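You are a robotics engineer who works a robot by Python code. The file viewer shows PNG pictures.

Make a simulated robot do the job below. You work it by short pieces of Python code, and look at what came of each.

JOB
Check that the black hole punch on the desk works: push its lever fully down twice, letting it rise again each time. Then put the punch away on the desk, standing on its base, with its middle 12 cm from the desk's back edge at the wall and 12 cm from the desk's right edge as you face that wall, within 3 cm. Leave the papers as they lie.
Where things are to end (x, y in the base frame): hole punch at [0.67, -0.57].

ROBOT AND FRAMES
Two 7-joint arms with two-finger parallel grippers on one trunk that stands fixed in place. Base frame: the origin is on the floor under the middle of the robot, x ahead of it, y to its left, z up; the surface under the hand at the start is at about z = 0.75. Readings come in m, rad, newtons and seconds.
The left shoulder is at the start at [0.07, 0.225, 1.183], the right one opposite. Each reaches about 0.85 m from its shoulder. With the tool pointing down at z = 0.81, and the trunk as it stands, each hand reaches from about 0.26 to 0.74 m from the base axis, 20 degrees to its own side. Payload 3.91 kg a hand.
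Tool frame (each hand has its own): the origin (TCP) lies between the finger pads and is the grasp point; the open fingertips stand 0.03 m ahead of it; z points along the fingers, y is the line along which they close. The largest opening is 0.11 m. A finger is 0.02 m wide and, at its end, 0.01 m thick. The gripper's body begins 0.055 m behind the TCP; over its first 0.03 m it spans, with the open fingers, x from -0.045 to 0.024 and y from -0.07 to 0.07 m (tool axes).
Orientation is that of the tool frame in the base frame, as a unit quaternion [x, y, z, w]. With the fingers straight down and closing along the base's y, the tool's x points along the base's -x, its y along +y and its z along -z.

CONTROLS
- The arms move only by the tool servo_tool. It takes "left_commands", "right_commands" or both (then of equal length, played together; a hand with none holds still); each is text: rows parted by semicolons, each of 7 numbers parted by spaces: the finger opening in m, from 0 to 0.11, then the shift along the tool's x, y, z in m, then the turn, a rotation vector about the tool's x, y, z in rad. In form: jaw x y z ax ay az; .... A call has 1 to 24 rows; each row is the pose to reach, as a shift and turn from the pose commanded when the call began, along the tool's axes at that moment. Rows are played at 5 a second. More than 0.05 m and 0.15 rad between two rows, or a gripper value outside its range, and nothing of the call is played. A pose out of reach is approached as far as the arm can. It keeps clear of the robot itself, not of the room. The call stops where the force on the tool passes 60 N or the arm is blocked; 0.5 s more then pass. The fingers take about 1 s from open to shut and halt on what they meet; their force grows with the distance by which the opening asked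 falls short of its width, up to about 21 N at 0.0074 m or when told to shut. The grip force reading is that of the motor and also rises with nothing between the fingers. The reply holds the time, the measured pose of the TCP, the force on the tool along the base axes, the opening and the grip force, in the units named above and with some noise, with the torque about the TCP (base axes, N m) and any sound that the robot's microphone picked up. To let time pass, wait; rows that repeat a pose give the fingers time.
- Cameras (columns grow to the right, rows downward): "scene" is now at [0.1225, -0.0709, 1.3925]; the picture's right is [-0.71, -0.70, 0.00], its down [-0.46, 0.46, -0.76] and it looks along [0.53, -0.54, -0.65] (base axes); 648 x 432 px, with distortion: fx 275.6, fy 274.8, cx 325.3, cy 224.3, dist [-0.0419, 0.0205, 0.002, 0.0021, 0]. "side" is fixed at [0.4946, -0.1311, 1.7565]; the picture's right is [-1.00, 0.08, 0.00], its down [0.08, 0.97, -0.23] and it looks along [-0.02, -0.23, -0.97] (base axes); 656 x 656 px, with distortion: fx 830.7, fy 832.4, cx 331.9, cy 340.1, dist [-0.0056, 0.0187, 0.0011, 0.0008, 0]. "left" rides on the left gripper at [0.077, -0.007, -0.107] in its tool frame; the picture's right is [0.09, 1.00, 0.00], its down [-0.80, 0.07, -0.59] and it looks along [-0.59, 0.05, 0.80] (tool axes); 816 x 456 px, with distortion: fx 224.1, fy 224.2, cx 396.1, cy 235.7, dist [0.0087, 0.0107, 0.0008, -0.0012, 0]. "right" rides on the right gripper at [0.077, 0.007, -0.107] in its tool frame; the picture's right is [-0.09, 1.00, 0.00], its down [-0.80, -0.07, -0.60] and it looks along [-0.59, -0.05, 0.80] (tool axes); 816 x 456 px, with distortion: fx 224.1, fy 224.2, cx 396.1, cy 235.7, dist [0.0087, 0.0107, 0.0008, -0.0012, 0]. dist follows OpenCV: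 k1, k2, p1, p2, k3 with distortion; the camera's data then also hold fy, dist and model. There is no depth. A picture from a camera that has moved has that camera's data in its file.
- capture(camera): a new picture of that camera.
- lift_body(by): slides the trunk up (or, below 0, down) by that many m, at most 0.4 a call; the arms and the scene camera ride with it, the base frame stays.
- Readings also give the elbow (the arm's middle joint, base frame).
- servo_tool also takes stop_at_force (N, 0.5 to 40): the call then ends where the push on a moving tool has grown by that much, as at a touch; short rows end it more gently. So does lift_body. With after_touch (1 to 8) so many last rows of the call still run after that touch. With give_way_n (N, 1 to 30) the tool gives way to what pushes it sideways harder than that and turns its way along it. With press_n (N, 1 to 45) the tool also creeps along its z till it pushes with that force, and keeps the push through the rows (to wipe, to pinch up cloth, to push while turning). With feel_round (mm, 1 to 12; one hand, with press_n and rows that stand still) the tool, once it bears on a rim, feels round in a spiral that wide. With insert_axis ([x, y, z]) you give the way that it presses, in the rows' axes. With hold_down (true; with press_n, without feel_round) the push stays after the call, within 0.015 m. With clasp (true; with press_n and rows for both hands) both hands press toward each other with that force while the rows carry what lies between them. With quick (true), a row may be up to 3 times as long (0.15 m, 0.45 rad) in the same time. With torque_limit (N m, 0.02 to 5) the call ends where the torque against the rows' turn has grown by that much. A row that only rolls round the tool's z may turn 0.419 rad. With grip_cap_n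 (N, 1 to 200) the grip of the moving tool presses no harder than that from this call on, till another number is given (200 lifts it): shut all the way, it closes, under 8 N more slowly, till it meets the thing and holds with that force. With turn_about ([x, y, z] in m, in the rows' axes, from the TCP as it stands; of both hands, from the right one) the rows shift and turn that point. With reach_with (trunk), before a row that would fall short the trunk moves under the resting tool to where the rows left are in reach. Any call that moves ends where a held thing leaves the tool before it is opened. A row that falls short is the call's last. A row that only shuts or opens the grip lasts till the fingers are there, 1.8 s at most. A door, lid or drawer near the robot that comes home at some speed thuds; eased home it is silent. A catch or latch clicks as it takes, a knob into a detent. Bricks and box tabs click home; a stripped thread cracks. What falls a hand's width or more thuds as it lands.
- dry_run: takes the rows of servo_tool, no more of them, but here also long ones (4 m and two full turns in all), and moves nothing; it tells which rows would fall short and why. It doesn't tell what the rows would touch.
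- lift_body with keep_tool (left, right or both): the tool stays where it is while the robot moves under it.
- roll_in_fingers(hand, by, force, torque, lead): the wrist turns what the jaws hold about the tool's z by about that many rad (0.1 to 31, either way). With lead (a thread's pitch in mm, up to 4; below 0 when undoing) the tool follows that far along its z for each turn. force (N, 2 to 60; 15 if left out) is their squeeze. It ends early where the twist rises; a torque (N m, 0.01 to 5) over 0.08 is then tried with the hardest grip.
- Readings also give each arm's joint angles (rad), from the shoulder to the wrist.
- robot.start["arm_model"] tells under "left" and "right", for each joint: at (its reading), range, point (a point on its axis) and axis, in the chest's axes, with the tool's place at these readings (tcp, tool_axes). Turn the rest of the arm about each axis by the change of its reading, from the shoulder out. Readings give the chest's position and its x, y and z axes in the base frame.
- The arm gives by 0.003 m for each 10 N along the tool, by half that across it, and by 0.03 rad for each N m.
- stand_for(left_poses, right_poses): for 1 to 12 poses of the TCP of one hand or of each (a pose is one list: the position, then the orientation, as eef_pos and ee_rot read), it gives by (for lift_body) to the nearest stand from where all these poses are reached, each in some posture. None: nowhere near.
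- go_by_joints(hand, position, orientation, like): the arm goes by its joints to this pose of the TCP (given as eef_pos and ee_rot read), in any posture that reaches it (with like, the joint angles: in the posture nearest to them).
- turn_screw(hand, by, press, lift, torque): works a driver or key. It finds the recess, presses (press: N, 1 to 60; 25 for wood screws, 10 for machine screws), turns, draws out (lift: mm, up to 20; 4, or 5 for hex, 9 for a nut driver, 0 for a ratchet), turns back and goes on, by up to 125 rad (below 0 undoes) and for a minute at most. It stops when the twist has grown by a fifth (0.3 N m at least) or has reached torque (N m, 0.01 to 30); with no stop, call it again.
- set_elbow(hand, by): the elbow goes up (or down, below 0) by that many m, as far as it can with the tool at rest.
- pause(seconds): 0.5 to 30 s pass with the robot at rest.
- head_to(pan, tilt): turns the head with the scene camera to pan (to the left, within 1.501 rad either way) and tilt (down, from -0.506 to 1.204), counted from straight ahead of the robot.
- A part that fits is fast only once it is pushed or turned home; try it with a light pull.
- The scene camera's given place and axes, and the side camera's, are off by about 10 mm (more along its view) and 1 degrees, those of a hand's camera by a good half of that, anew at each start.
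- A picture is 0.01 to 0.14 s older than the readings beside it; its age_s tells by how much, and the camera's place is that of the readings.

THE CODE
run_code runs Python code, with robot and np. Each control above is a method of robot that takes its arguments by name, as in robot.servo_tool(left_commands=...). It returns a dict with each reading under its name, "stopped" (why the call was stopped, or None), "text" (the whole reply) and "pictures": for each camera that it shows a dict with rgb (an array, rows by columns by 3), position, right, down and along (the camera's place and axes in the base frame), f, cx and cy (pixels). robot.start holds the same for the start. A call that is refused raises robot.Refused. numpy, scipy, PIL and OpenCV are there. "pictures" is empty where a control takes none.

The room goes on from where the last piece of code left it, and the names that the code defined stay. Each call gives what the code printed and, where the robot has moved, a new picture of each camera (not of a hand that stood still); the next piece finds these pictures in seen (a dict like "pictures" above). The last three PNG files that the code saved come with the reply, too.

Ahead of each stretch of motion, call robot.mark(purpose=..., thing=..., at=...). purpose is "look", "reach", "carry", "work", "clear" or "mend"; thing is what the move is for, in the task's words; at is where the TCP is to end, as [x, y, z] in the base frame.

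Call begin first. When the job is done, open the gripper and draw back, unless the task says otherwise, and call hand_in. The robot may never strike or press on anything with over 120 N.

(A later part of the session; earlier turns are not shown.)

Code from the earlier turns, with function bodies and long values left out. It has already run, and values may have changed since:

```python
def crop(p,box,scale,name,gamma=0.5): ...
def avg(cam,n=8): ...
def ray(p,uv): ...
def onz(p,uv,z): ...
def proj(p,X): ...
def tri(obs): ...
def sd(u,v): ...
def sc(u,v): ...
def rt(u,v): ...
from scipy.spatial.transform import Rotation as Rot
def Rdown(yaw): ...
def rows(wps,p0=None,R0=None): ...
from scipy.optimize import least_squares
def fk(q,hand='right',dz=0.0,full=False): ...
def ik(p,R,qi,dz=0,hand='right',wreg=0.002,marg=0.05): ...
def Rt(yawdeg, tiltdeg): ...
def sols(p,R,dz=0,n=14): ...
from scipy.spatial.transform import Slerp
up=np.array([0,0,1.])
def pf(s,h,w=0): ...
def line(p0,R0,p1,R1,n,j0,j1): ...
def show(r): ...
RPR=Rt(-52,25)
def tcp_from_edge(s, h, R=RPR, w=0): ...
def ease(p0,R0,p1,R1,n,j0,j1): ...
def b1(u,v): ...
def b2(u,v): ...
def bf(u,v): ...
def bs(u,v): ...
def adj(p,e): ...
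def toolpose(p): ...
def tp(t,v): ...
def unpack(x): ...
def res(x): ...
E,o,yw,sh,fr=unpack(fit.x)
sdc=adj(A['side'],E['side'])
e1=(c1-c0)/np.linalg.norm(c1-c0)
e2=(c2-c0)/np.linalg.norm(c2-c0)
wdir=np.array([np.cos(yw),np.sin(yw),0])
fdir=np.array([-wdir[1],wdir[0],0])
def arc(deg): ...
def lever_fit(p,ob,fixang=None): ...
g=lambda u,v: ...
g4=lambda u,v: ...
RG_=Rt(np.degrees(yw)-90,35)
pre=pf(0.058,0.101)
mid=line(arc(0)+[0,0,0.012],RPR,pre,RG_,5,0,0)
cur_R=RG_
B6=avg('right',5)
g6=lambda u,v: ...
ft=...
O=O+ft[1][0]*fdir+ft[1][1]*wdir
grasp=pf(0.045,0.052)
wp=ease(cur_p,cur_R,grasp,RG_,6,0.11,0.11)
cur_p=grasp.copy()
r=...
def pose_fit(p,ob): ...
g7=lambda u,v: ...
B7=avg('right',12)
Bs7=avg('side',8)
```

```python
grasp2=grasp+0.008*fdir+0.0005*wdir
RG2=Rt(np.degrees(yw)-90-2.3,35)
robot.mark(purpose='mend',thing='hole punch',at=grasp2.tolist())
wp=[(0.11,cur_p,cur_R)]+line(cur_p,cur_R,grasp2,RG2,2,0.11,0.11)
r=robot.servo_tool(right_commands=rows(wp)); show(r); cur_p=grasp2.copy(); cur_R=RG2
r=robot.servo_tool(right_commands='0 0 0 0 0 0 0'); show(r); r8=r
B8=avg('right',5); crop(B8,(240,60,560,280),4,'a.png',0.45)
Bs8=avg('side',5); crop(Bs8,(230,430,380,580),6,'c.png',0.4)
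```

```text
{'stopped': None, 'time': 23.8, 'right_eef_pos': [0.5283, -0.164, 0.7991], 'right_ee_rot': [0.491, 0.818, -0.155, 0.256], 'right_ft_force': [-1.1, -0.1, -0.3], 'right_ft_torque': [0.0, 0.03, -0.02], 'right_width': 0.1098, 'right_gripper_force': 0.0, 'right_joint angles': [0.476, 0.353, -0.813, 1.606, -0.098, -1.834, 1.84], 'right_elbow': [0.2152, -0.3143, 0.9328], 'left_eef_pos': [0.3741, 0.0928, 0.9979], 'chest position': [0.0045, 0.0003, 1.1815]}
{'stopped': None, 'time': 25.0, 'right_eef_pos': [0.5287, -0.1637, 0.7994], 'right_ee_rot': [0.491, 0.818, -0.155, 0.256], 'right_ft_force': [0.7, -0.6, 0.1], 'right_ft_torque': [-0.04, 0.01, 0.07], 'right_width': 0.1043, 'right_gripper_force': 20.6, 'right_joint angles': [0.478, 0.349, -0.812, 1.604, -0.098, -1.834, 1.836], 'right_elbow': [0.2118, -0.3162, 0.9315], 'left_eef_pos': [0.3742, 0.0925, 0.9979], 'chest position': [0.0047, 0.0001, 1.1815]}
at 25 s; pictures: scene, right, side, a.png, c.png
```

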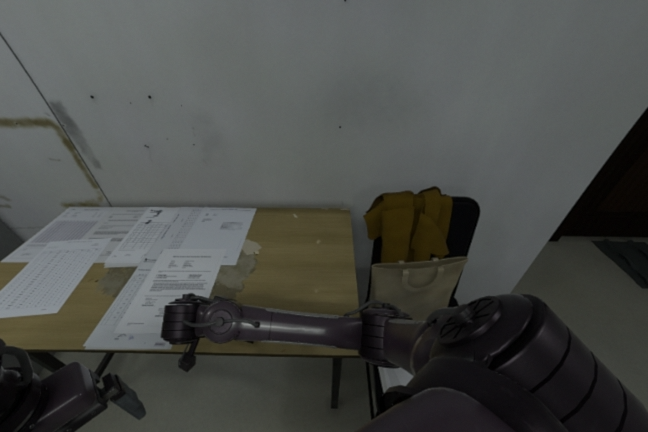

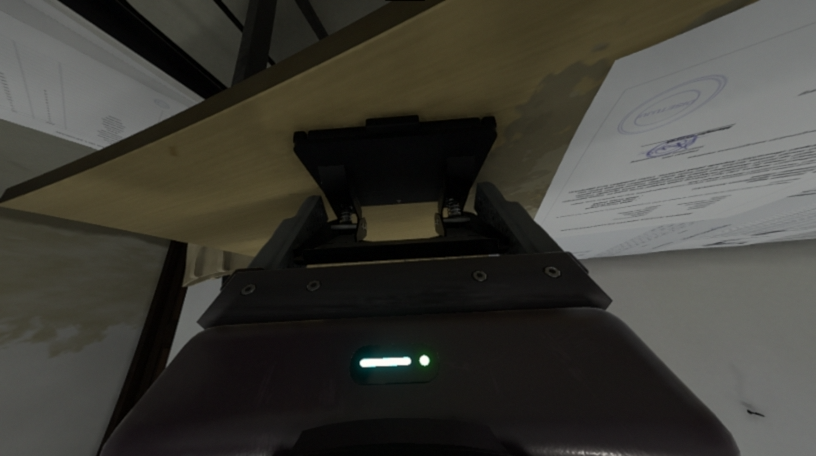

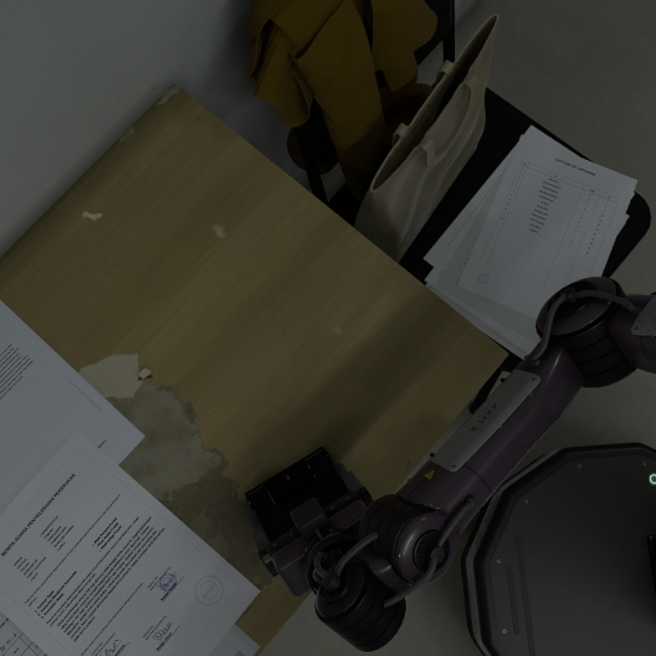

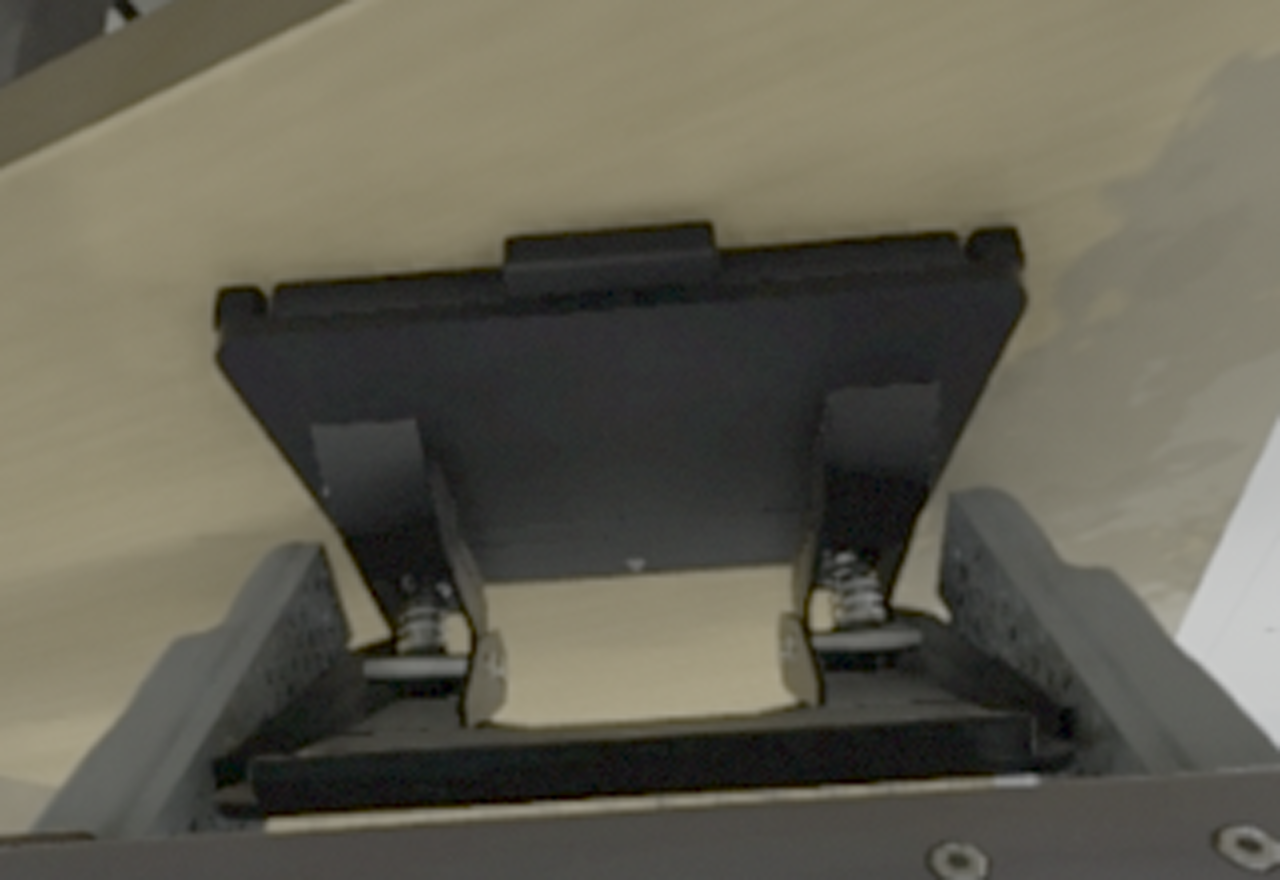

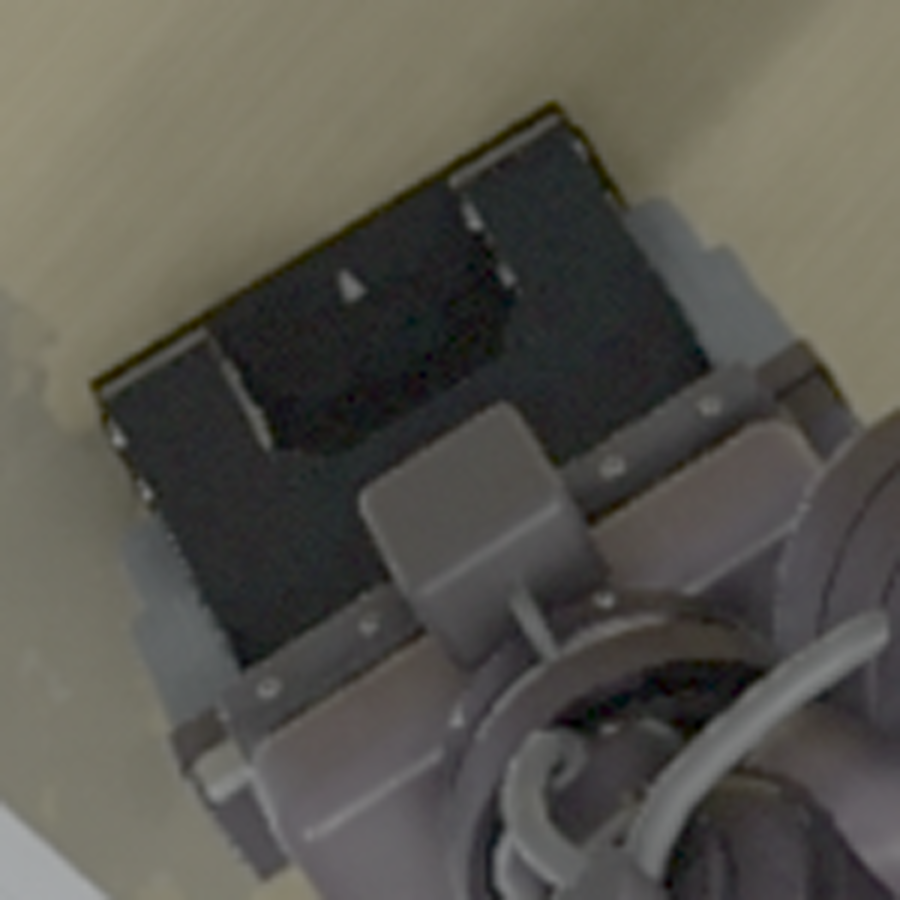

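```python
x=pose_fit(B8,[('lf',-1,g7(218,815)),('lf',1,g7(1076,762)),('bf',-1,g7(216,288)),('bf',1,g7(1020,226)),('tab',-1,g7(506,238)),('tab',1,g7(712,222)),('mark',0,g7(635,565))])
ctr=pf(0.0415+x[1],0,x[0]); t8,R8=toolpose(B8); off=R8.inv().apply(ctr-t8); print(ctr,t8,off)
RPL=Rt(-45.4,35)
place=np.array([0.669,-0.569,ctr[2]])-RPL.apply(off); place[2]=grasp2[2]; print(place)
lift=grasp2+[0,0,0.03]+0.03*(place-grasp2)
above=place+[0,0,0.02]
ts=np.linspace(0,1,17)[1:]; es=ts*ts*(3-2*ts); sl=Slerp([0,1],Rot.concatenate([RG2,RPL]))
carry=[(0,lift+(above-lift)*e+[0,0,0.012*np.sin(np.pi*t)],sl(min(e,1))) for t,e in zip(ts,es)]
back=place-RPL.apply([0,0,0.11])
print(robot.dry_run(right_commands=rows([(0,lift,RG2)]+carry+[(0,place-[0,0,0.004],RPL),(0,back,RPL)]))['text'])
robot.mark(purpose='carry',thing='hole punch',at=place.tolist())
wp=[(0,grasp2+[0,0,0.005],RG2),(0,grasp2+[0,0,0.014]+0.005*(place-grasp2),RG2),(0,grasp2+[0,0,0.023]+0.015*(place-grasp2),RG2),(0,lift,RG2)]
r=robot.servo_tool(right_commands=rows(wp)); show(r); cur_p=lift.copy()
B9=avg('right',4); crop(B9,(240,60,560,280),4,'a.png',0.45)
```

```text
shift w,f,up [ 0.0011 -0.0051  0.0011] turn [-0.5  0.5 -3.4] 1.18
pin [array([-0.0161, -0.0524,  0.0278]), array([-0.0178,  0.0514,  0.0297])]
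piv [array([-0.0239, -0.0531,  0.0381]), array([-0.0256,  0.0514,  0.04  ])]
cut [array([-0.0146, -0.0503,  0.0036]), array([-0.0163,  0.0502,  0.0055])]
lf [array([ 0.0054, -0.0485, -0.0327]), array([ 0.0038,  0.0504, -0.0308])]
[ 0.53722316 -0.1770521   0.74796516] [ 0.53017933 -0.16264166  0.79878481] [ 0.0158837  -0.00048831  0.05086633]
[ 0.65799769 -0.55714754  0.79996516]
every row is in reach
{'stopped': None, 'time': 26.2, 'right_eef_pos': [0.5343, -0.1749, 0.828], 'right_ee_rot': [0.491, 0.818, -0.155, 0.256], 'right_ft_force': [-0.8, 0.4, -2.8], 'right_ft_torque': [0.04, 0.04, -0.03], 'right_width': 0.1043, 'right_gripper_force': 20.8, 'right_joint angles': [0.478, 0.363, -0.75, 1.665, -0.105, -1.885, 1.778], 'right_elbow': [0.2117, -0.319, 0.9363], 'left_eef_pos': [0.3742, 0.0923, 0.998], 'chest position': [0.0048, -0.0003, 1.1815]}
at 26 s; pictures: scene, right, side, a.png
```

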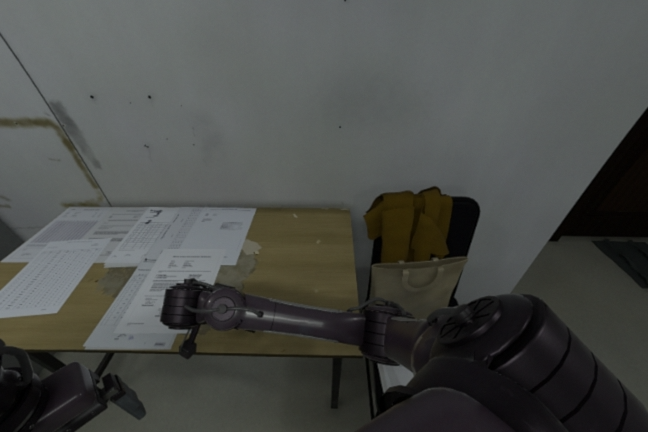

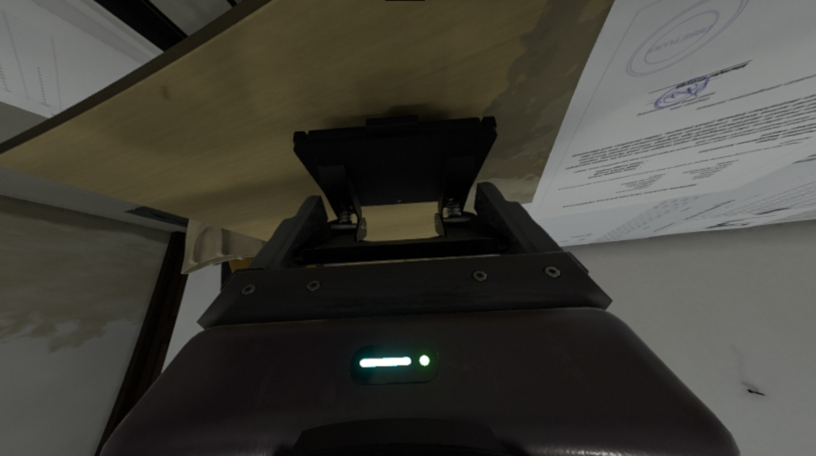

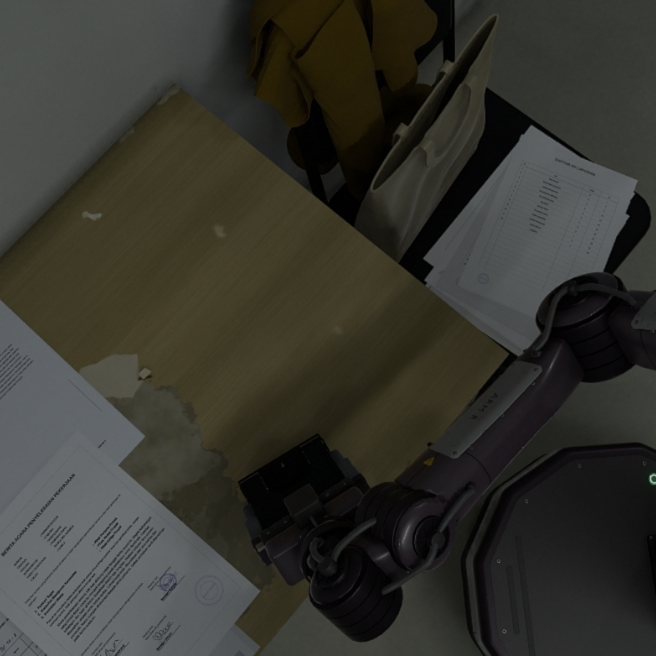

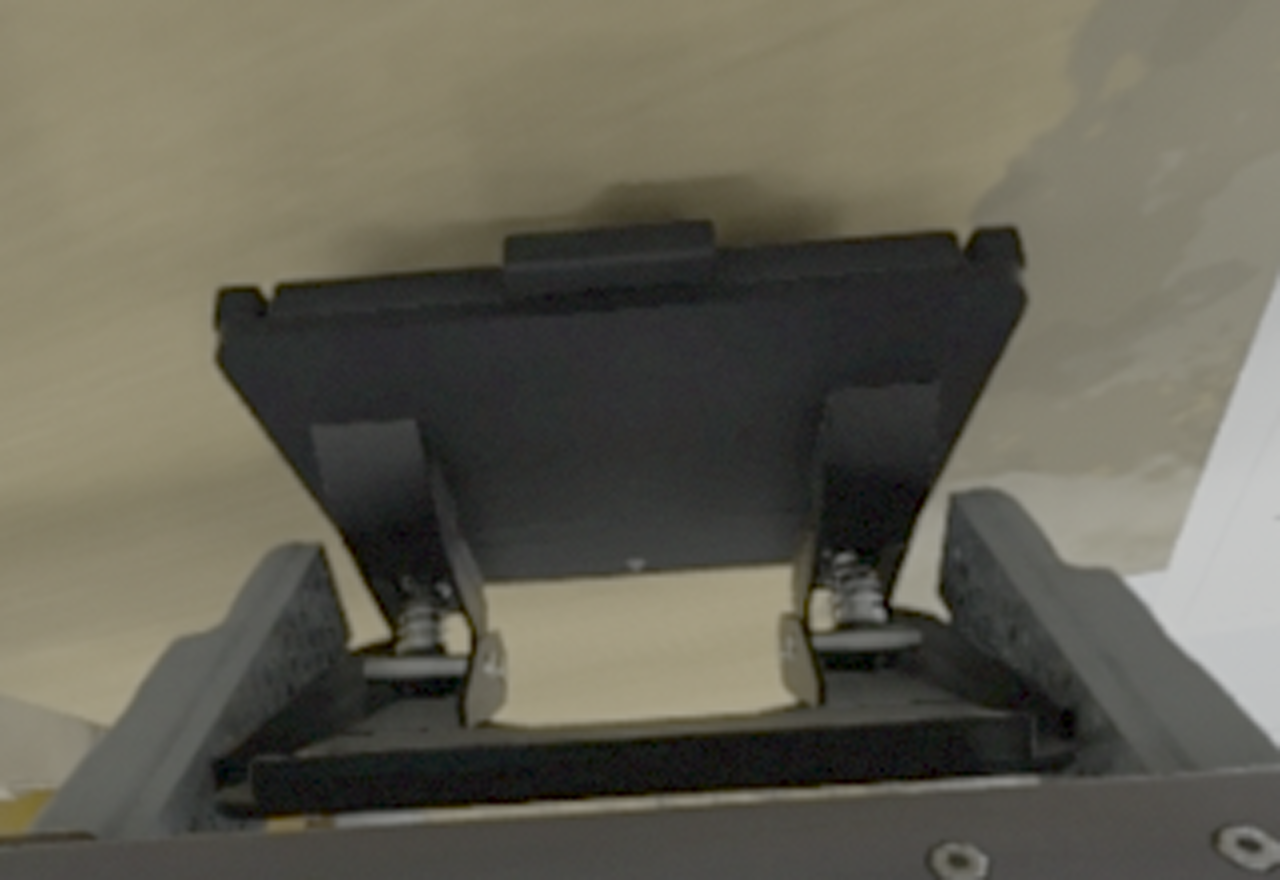

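```python
r=robot.servo_tool(right_commands=rows(carry)); show(r); print(above)
if r['stopped'] is None and np.linalg.norm(np.array(r['right_eef_pos'])-above)<0.008:
    cur_p=above.copy(); cur_R=RPL
    wp=[(0,place+[0,0,d],RPL) for d in (0.015,0.010,0.006,0.003,0.001,-0.0005)]
    r=robot.servo_tool(right_commands=rows(wp),stop_at_force=6); show(r)
    if r['stopped'] is None: cur_p=wp[-1][1].copy()
r10=r
B10=avg('right',4); crop(B10,(240,60,560,280),4,'a.png',0.45)
```

```text
{'stopped': None, 'time': 30.6, 'right_eef_pos': [0.6571, -0.5567, 0.8181], 'right_ee_rot': [0.366, 0.88, -0.118, 0.277], 'right_ft_force': [0.3, 1.4, -2.9], 'right_ft_torque': [0.03, 0.05, -0.03], 'right_width': 0.1043, 'right_gripper_force': 21.0, 'right_joint angles': [0.632, 0.62, -0.115, 0.939, -0.414, -1.04, 1.065], 'right_elbow': [0.2279, -0.3986, 0.9948], 'left_eef_pos': [0.375, 0.0917, 0.9994], 'chest position': [0.0048, -0.0027, 1.1831]}
[ 0.65799769 -0.55714754  0.81996516]
{'stopped': None, 'time': 32.0, 'right_eef_pos': [0.6593, -0.5574, 0.8004], 'right_ee_rot': [0.366, 0.881, -0.117, 0.277], 'right_ft_force': [-0.1, 0.1, -1.8], 'right_ft_torque': [0.08, -0.01, 0.03], 'right_width': 0.1043, 'right_gripper_force': 21.0, 'right_joint angles': [0.637, 0.609, -0.148, 0.887, -0.374, -0.99, 1.052], 'right_elbow': [0.2332, -0.3955, 0.9971], 'left_eef_pos': [0.3749, 0.0918, 0.9995], 'chest position': [0.0047, -0.0027, 1.1832]}
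at 32 s; pictures: scene, right, side, a.png
```

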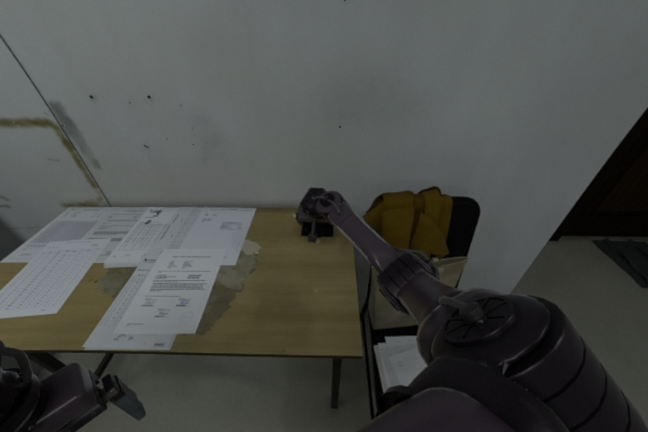

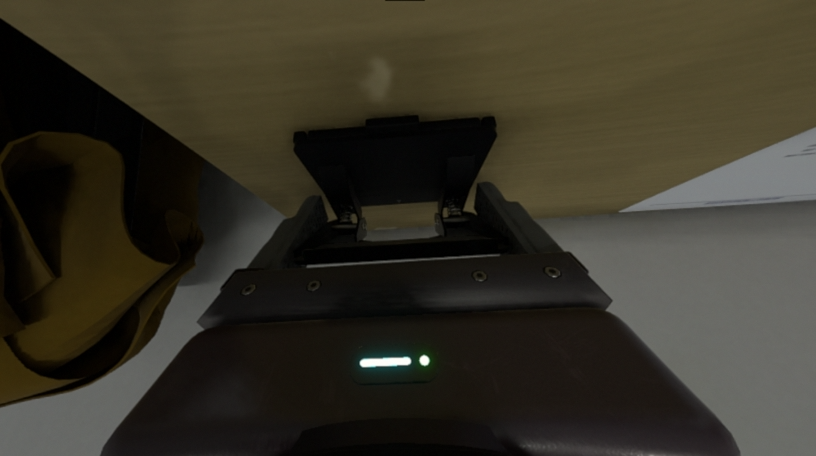

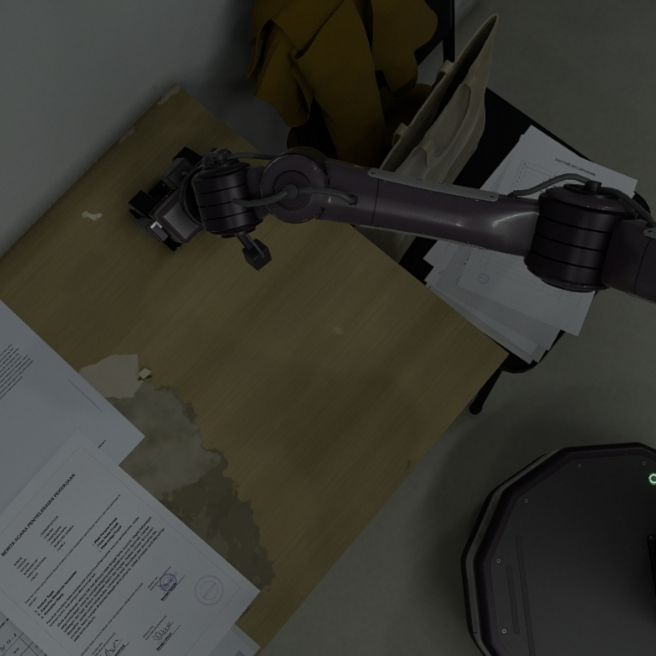

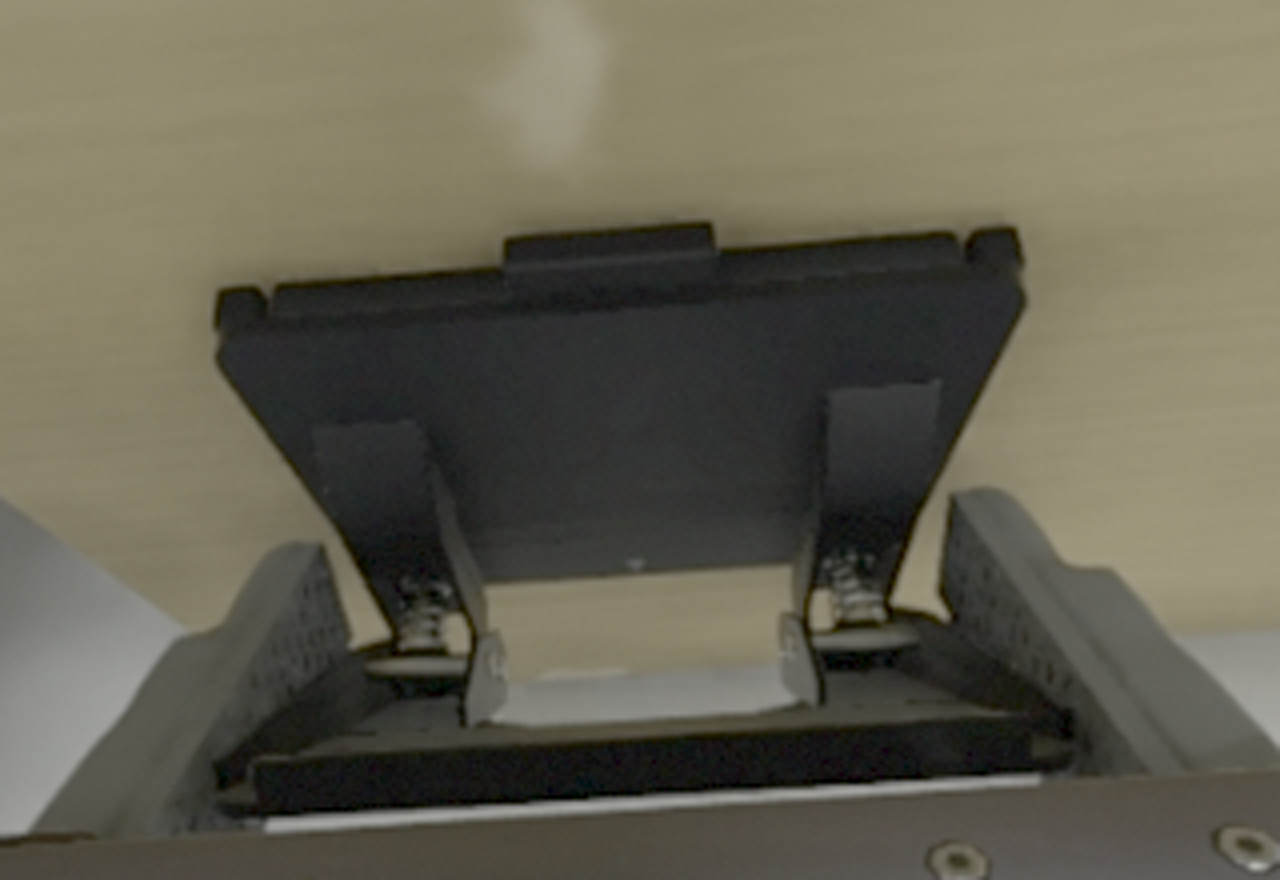

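```python
low=cur_p-[0,0,0.0015]
r=robot.servo_tool(right_commands=rows([(0,low,RPL)])); show(r); cur_p=low.copy()
away=low-RPL.apply([0,0,0.15])
robot.mark(purpose='clear',thing='hole punch',at=away.tolist())
wp=[(0.11,low,RPL)]+[(0.11,low+(away-low)*t,RPL) for t in (0.03,0.09,0.18,0.3,0.45,0.63,0.8,0.93,1)]
r=robot.servo_tool(right_commands=rows(wp)); print(r['text'][r['text'].find('right_eef'):]); cur_p=away.copy()
B11=avg('right',5); crop(B11,(300,130,500,290),6,'a.png',0.45)
Bs11=avg('side',5); crop(Bs11,(90,70,270,250),5,'b.png',0.45)
```

```text
{'stopped': None, 'time': 32.3, 'right_eef_pos': [0.6592, -0.5574, 0.8004], 'right_ee_rot': [0.367, 0.88, -0.117, 0.276], 'right_ft_force': [0.0, 0.6, 0.6], 'right_ft_torque': [0.1, 0.03, -0.05], 'right_width': 0.1043, 'right_gripper_force': 21.6, 'right_joint angles': [0.637, 0.609, -0.147, 0.887, -0.374, -0.99, 1.052], 'right_elbow': [0.2332, -0.3955, 0.9971], 'left_eef_pos': [0.3749, 0.0918, 0.9995], 'chest position': [0.0046, -0.0025, 1.1832]}
right_eef_pos: [0.5968, -0.4949, 0.9214]
right_ee_rot: [0.366, 0.881, -0.116, 0.276]
right_ft_force: [0.5, 0.3, 0.1]
right_ft_torque: [-0.01, 0.01, 0.0]
right_width: 0.1101
right_gripper_force: 0.0
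right_joint angles: [0.436, 0.466, 0.257, 1.52, -0.686, -1.494, 1.127]
right_elbow: [0.2027, -0.3606, 0.9488]
right joints allow a turn about the tool's z of: [4.538, -5.411]
trunk travel left (down, up): [-0.678, 0.262]
chest position: [0.0034, -0.0019, 1.1816]
chest axes: [[1.0, 0.0, -0.0037], [0.0, 1.0, 0.0011], [0.0037, -0.0011, 1.0]]
head pan, tilt: [-0.791, 0.71]
at 35 s; pictures: scene, right, side, a.png, b.png
```

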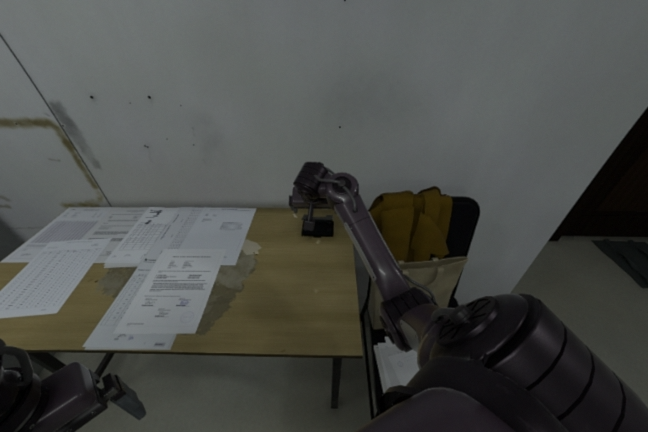

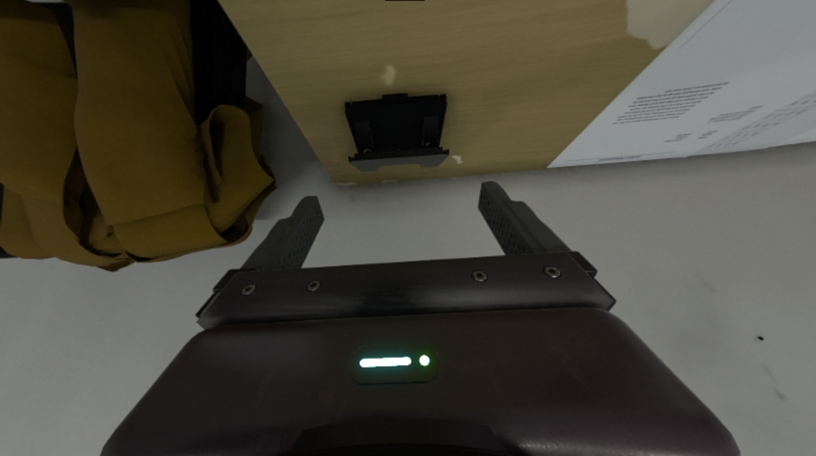

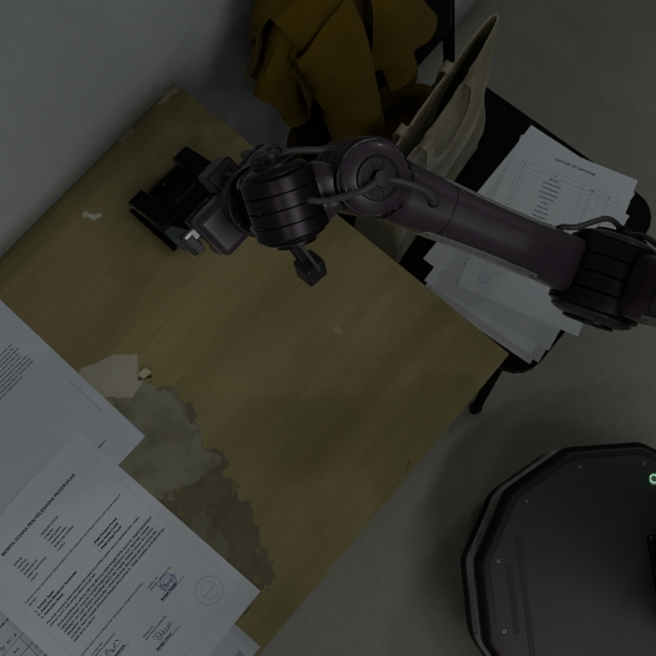

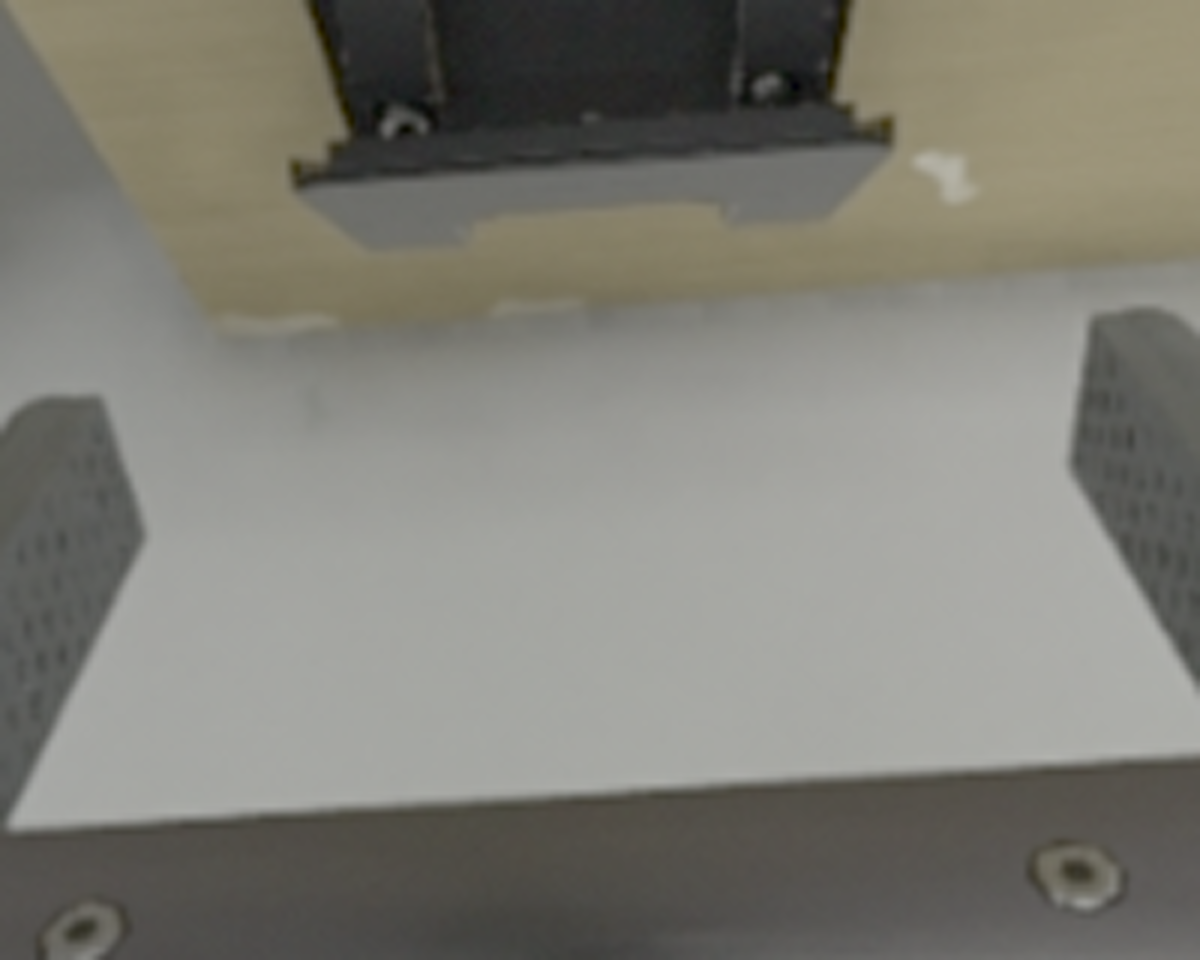

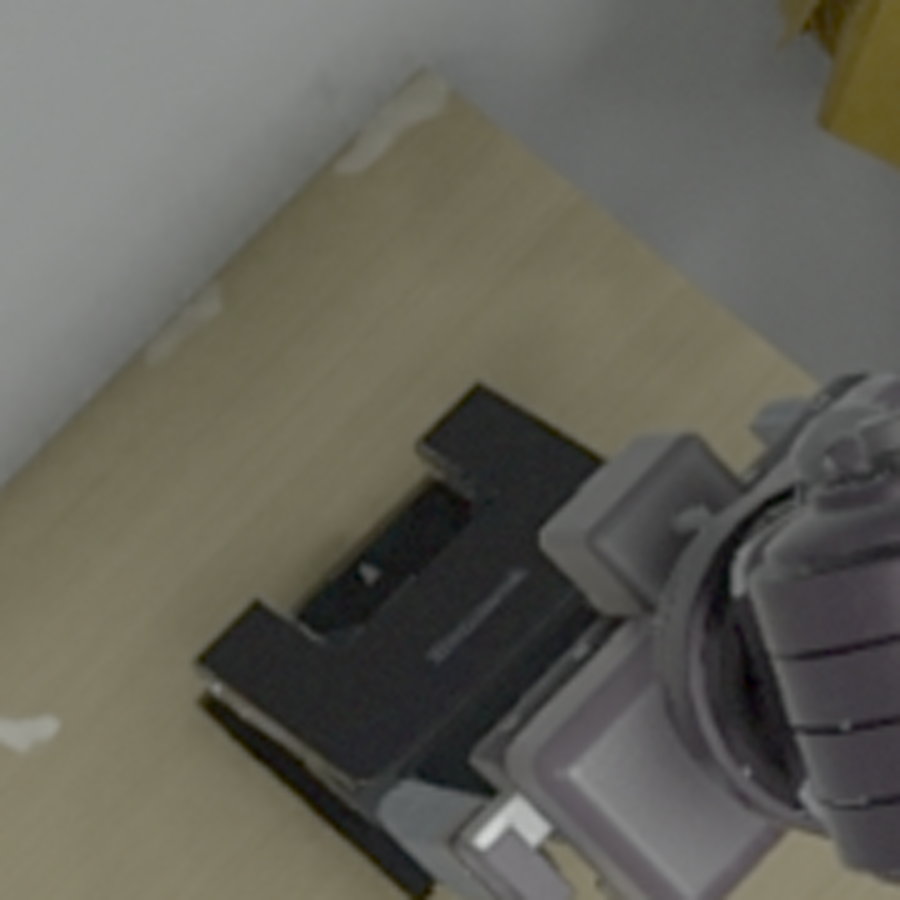

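```python
gs=lambda u,v:(90+(u+.5)/5-.5,70+(v+.5)/5-.5)
a=onz(sdc,gs(478,384),O[2]+0.0366); b=onz(sdc,gs(196,662),O[2]+0.0366); wd=(b-a)/np.linalg.norm(b-a); fd=np.array([-wd[1],wd[0],0])
m=(a+b)/2+fd*(0.0415-0.0079); cc=onz(sdc,gs(425,68),O[2])
print('side',m.round(4),'from back',(m-cc)@e1,'from right',(m-cc)@e2,np.linalg.norm(b-a))
pc=adj(B11,E['right']); a=onz(pc,(345,102),O[2]); b=onz(pc,(446,94),O[2]); wd=(b-a)/np.linalg.norm(b-a); fd=np.array([-wd[1],wd[0],0]); print('hand',((a+b)/2-0.0415*fd).round(4))
```

```text
side [ 0.6674 -0.5667  0.7846] from back 0.1251258912914355 from right 0.11708564371703675 0.10141986825044856
hand [ 0.6691 -0.5706  0.748 ]
at 35 s; pictures: none, as the robot has not moved
```

Request:
hand_in()

```text
Handed in.
```

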